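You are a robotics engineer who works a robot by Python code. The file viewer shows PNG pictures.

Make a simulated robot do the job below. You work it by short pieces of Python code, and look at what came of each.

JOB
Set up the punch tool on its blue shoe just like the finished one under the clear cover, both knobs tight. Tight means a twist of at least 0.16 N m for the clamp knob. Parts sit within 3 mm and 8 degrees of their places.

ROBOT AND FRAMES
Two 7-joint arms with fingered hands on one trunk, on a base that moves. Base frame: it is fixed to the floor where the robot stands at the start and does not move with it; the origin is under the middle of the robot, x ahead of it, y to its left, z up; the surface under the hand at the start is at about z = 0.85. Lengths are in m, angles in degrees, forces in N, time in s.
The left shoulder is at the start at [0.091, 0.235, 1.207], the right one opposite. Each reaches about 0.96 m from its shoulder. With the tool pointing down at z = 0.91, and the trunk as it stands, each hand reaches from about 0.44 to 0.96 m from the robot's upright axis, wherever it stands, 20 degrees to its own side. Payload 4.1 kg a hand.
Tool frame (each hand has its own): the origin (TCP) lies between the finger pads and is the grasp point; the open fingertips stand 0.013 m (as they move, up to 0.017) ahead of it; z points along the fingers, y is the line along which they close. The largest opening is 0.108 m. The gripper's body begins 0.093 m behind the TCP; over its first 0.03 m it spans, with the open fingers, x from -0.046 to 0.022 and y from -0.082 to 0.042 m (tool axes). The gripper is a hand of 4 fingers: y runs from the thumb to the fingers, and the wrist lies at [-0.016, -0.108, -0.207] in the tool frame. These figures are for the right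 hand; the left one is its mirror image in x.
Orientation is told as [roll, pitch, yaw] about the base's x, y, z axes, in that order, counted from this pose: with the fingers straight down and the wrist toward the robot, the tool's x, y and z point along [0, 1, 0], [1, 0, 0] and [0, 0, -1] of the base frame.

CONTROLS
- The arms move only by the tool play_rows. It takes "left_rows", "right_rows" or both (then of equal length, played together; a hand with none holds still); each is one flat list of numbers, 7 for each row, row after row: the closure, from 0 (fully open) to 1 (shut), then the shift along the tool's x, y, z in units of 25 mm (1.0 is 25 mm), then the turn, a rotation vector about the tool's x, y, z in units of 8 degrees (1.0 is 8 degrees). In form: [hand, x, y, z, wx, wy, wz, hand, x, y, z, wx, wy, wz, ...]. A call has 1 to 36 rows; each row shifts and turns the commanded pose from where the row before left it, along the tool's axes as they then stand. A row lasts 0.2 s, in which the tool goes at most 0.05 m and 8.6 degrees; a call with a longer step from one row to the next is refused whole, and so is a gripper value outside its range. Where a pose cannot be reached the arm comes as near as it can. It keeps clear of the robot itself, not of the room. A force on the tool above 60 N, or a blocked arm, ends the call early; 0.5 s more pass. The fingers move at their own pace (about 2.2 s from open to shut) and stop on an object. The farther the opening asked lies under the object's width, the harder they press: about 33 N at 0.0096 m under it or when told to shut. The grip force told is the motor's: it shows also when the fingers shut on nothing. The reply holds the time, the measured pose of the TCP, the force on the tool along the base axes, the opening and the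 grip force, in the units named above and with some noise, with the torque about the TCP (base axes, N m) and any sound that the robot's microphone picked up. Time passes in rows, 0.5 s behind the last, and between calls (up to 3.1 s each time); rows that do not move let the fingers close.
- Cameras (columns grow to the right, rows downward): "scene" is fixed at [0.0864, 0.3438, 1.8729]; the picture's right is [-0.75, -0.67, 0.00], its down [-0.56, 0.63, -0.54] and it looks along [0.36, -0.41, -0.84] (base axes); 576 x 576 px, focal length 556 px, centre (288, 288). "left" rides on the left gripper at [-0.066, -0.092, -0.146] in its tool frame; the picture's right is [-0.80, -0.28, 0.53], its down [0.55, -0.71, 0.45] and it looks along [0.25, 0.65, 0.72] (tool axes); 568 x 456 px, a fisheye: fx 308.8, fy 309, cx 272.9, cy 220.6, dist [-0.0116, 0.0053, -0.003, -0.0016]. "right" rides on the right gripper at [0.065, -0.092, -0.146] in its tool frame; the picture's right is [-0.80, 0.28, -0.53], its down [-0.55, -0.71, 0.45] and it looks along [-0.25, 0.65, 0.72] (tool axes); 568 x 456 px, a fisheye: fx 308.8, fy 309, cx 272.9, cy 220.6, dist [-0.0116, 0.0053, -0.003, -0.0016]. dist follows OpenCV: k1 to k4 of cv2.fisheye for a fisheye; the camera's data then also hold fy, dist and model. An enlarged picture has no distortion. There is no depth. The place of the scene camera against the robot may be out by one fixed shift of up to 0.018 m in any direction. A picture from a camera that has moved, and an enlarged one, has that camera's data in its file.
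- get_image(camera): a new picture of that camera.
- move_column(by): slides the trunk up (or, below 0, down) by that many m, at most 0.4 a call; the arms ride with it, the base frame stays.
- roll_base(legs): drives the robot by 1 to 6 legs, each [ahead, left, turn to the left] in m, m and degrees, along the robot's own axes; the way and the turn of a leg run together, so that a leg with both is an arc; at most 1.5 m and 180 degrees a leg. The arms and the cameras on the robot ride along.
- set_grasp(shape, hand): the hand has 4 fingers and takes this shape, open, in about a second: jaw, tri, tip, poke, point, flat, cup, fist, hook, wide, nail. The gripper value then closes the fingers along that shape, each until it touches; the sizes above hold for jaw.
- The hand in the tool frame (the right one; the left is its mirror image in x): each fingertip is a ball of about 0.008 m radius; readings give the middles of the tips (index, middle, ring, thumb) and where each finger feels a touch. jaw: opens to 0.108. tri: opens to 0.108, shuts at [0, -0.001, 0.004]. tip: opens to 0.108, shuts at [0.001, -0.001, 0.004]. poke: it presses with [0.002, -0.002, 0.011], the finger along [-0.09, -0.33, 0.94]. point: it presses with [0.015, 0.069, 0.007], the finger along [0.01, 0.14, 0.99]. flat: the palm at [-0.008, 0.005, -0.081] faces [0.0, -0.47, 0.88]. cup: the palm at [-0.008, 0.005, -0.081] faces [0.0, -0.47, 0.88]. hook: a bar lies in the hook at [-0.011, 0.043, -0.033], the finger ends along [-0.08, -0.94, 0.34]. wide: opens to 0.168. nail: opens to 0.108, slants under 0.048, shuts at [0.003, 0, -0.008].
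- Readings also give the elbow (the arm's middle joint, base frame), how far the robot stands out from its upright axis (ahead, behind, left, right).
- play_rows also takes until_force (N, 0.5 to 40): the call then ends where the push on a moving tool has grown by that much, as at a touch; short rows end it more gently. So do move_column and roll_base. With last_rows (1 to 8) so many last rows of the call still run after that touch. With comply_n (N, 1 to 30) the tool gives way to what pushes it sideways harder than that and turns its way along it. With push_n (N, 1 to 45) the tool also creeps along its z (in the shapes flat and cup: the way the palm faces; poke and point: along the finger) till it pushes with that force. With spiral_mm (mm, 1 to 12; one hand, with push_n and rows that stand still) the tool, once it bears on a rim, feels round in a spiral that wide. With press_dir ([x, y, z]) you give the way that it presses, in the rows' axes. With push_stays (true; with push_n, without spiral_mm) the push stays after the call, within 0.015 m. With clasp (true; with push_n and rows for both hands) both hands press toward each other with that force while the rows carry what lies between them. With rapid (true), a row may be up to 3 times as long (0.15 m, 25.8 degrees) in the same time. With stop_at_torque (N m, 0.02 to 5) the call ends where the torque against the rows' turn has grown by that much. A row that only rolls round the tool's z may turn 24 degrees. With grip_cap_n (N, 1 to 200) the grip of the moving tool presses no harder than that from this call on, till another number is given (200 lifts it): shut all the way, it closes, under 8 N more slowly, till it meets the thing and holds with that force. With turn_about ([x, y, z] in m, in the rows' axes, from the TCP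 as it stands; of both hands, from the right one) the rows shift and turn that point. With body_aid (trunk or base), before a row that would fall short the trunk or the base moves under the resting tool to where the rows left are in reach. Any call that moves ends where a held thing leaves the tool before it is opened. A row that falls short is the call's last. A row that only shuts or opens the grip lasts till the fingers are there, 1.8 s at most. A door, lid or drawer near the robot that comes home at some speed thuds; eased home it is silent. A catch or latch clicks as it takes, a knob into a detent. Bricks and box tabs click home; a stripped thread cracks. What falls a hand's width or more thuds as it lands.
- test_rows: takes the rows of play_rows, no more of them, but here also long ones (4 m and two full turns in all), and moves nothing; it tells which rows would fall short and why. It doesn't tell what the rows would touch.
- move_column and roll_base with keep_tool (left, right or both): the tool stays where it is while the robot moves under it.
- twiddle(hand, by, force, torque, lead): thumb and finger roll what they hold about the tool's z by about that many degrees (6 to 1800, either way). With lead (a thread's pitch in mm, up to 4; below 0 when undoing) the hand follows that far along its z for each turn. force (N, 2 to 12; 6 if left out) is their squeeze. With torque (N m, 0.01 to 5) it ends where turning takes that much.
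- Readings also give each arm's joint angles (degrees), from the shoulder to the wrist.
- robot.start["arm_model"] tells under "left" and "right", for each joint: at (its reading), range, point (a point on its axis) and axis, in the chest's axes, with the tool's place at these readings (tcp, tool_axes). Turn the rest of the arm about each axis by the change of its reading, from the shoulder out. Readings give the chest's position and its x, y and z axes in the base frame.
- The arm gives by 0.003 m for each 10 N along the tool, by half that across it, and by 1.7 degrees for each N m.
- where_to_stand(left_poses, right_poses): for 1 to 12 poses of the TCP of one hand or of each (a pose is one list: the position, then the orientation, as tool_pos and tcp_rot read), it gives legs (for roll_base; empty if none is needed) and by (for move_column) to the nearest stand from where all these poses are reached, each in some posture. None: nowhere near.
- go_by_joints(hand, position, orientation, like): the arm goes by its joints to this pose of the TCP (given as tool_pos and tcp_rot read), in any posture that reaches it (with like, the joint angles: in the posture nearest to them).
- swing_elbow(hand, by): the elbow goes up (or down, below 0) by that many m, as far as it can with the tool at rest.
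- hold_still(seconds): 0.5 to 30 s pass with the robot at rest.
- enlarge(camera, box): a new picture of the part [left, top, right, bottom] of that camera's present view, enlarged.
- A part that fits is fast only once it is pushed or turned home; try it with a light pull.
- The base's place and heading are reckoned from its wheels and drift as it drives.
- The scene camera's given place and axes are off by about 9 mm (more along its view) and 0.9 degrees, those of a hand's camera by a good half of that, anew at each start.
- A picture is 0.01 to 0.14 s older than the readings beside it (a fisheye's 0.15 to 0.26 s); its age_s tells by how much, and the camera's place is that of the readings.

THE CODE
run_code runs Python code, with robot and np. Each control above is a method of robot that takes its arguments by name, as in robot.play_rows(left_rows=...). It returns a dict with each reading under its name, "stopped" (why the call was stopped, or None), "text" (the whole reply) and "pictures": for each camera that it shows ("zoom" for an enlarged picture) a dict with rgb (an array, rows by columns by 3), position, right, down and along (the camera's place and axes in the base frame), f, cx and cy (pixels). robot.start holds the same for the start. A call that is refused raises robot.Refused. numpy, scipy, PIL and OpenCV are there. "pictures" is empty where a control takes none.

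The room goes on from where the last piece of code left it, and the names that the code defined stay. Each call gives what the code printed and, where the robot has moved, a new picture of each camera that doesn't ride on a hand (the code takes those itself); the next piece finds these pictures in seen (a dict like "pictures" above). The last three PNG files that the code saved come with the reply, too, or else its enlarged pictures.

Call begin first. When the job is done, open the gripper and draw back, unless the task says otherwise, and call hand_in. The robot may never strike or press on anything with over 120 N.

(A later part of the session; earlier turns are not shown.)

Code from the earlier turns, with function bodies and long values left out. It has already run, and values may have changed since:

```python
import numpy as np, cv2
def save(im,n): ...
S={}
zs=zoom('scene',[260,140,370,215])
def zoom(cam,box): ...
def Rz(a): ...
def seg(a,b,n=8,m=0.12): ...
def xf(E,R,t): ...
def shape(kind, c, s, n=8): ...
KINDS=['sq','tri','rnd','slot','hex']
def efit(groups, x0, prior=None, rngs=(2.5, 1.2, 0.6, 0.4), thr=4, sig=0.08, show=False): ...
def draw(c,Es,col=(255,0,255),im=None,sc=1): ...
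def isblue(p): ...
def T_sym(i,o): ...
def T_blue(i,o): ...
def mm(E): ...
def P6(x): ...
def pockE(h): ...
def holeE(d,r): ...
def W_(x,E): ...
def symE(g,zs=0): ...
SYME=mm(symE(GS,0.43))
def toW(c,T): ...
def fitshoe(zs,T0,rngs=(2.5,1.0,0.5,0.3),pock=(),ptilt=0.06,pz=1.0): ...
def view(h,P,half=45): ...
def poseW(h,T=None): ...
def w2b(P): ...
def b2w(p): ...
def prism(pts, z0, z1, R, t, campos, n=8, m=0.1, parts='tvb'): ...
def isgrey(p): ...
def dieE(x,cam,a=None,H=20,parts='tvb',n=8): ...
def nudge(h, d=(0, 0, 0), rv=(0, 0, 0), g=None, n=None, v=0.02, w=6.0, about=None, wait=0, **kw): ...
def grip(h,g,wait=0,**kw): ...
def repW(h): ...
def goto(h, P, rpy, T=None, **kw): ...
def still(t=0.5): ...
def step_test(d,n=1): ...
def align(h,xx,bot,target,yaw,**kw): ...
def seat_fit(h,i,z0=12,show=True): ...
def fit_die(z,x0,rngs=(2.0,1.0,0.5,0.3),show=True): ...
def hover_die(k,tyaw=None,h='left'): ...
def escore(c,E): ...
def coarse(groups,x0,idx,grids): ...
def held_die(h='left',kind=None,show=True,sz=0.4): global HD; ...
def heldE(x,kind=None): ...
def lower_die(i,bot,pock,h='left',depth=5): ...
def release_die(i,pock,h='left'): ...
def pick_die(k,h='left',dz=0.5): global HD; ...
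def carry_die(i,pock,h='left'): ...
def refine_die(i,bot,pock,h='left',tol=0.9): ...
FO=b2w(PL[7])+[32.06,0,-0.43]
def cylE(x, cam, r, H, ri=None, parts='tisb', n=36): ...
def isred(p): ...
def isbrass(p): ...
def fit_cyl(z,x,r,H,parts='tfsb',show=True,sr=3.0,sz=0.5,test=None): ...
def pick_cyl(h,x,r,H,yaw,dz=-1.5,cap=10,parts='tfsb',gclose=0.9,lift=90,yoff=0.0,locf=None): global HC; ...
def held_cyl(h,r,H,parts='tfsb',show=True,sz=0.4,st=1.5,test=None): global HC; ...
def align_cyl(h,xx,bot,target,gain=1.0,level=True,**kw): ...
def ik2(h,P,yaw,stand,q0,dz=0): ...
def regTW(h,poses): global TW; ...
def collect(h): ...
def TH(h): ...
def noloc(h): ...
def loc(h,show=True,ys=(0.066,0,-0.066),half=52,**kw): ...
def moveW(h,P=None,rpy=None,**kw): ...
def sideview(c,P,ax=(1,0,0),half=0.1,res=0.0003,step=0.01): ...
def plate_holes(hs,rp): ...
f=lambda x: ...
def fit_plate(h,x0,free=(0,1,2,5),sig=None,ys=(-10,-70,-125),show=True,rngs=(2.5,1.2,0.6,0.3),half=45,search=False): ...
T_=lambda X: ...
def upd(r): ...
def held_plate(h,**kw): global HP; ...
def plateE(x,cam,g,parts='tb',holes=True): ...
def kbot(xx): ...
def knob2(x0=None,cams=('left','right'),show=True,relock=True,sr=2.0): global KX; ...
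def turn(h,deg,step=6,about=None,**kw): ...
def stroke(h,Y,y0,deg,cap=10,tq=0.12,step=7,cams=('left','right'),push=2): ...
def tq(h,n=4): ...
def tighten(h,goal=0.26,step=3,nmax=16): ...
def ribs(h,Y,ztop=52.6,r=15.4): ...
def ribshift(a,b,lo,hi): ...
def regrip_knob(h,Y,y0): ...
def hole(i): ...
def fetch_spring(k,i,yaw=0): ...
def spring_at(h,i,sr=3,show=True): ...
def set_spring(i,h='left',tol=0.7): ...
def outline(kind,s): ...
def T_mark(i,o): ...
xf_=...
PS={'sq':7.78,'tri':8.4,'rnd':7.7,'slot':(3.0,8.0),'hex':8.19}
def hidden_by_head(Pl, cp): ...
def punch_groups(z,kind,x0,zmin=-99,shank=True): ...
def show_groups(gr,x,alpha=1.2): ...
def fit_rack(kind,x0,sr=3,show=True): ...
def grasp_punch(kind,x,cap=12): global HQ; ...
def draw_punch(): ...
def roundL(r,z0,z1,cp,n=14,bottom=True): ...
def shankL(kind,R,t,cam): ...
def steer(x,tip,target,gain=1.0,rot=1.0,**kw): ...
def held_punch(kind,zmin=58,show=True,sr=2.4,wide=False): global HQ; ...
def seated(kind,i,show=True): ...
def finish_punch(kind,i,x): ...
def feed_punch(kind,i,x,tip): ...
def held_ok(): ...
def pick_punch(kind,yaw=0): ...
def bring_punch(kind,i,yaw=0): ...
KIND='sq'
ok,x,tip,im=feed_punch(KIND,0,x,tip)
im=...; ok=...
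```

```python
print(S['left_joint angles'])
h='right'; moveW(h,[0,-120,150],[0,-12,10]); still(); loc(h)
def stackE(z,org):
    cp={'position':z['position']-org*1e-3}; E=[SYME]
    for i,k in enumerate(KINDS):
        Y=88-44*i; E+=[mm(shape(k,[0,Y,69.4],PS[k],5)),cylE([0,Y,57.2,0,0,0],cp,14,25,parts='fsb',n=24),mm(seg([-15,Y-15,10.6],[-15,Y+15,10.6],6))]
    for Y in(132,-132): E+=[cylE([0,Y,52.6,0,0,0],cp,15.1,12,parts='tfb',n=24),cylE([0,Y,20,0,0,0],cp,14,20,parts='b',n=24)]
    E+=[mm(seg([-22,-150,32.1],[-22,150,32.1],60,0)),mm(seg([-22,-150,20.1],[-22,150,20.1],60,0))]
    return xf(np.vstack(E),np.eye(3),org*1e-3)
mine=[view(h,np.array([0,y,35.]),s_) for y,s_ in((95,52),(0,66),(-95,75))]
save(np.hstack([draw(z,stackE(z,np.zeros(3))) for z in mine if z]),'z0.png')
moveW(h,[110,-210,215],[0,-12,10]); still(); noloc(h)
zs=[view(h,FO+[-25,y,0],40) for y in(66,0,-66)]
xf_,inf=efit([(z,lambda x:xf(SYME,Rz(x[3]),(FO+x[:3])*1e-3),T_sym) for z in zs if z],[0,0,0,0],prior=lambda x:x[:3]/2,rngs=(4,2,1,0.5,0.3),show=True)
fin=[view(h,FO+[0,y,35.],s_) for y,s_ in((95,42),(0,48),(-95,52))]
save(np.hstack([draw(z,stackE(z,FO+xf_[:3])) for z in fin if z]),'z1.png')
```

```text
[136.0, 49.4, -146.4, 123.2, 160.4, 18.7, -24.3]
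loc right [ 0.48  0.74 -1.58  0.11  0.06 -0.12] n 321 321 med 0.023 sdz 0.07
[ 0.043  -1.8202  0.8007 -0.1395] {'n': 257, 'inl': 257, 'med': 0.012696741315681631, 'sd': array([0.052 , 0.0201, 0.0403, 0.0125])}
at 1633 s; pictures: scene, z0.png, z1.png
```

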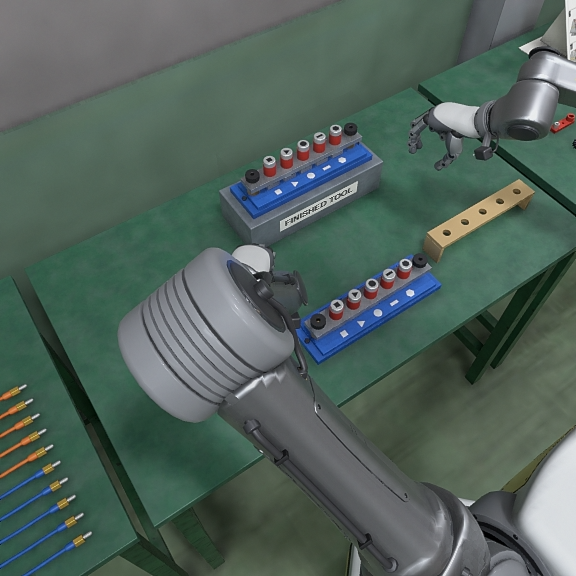

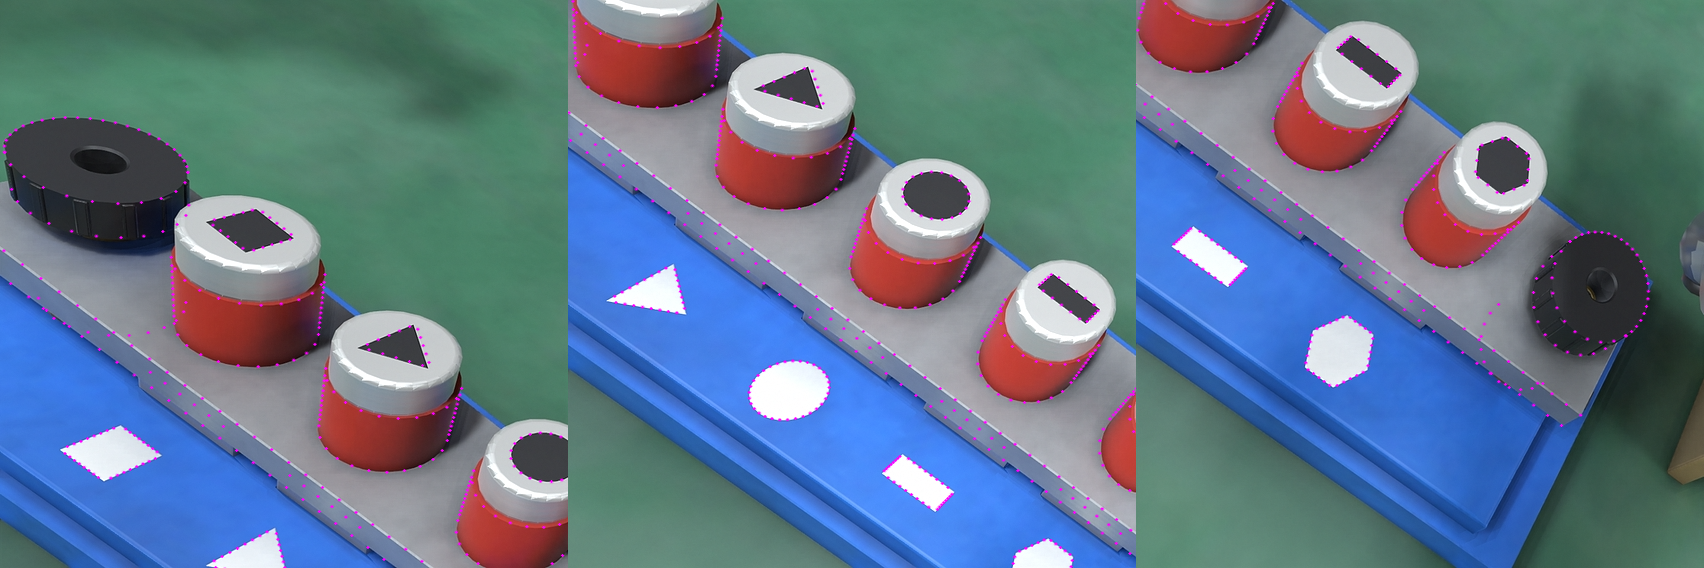

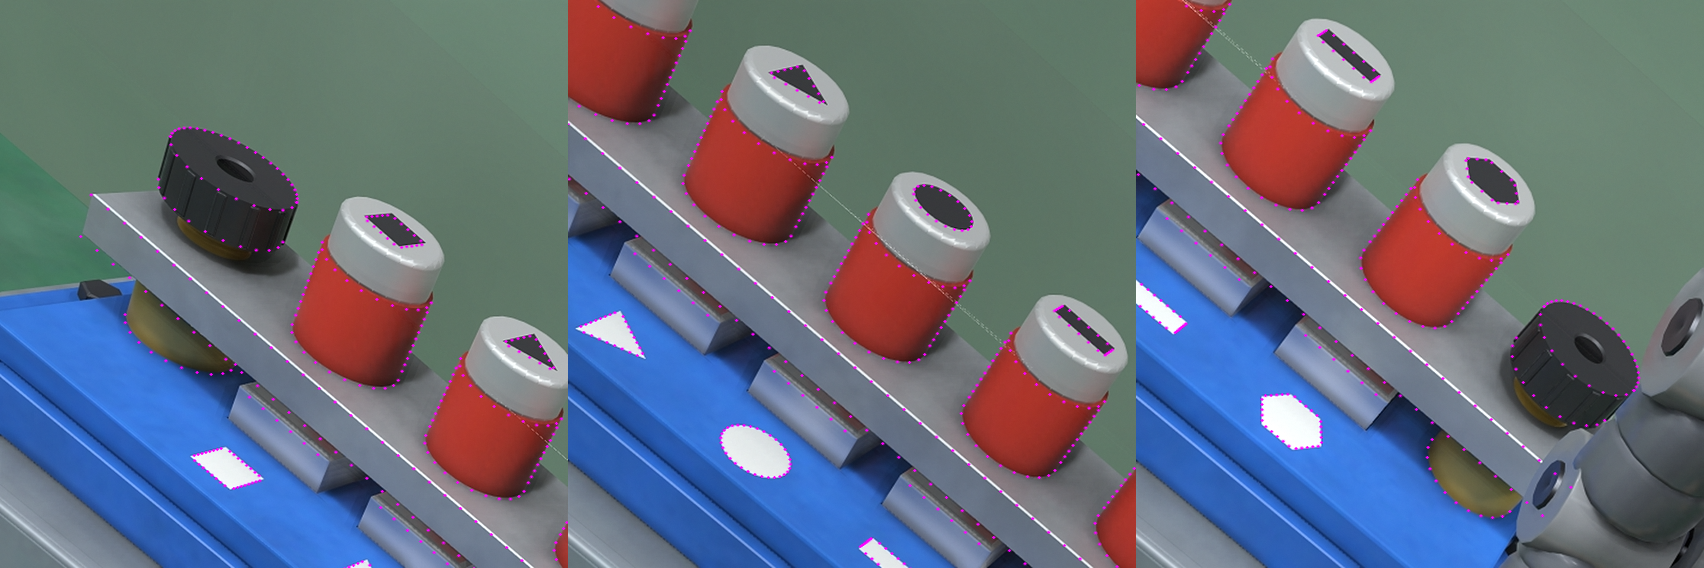

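```python
moveW('right',[20,-340,240],[0,0,-10]); grip('right',0.0)
for P,r_ in(([70,340,220],[0,-25,-65]),([90,300,200],[0,-36,-70]),([60,300,210],[0,-15,-55])):
    try: moveW('left',P,r_); break
    except RuntimeError as e: print(str(e)[:120])
grip('left',0.0); still(2.0); repW('left'); repW('right')
z=zoom('scene',[280,225,450,395]); z2=zoom('scene',[215,100,385,270]); save(np.hstack([z['rgb'],z2['rgb']]),'z0.png')
```

```text
left t 1641.6 W [ 75.  341.9 223.4] [  0.04 -25.16 -65.23] F [ 0.1 -0.3 -0.8] T [-0.03 -0.02  0.  ] w 0.1057 g 0.0 stop: None
right t 1641.6 W [  20.5 -341.2  240.2] [ 0.2  -0.1  -9.95] F [-0.4  0.6  0.1] T [-0.01  0.01 -0.01] w 0.1048 g 0.0 stop: None
at 1642 s; pictures: scene, z0.png
```

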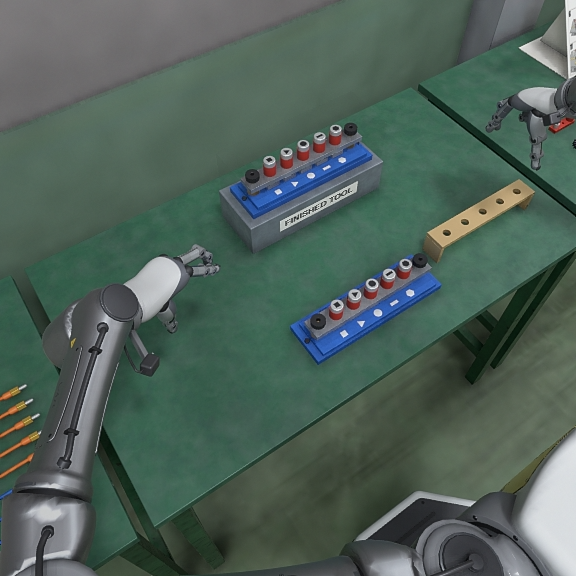

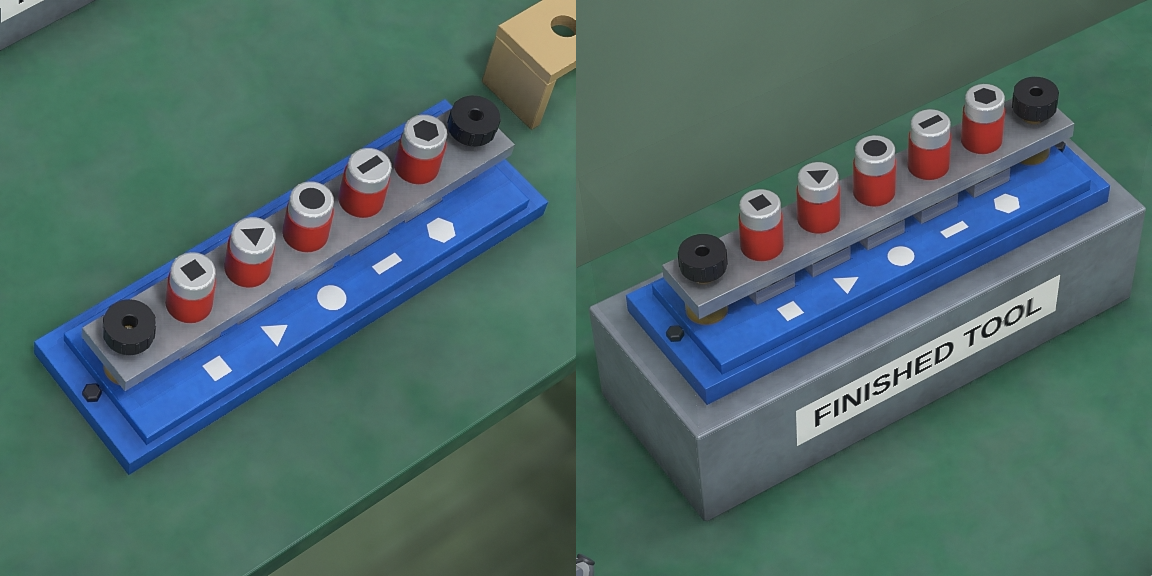

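Request:
hand_in()

```text
Handed in.
```

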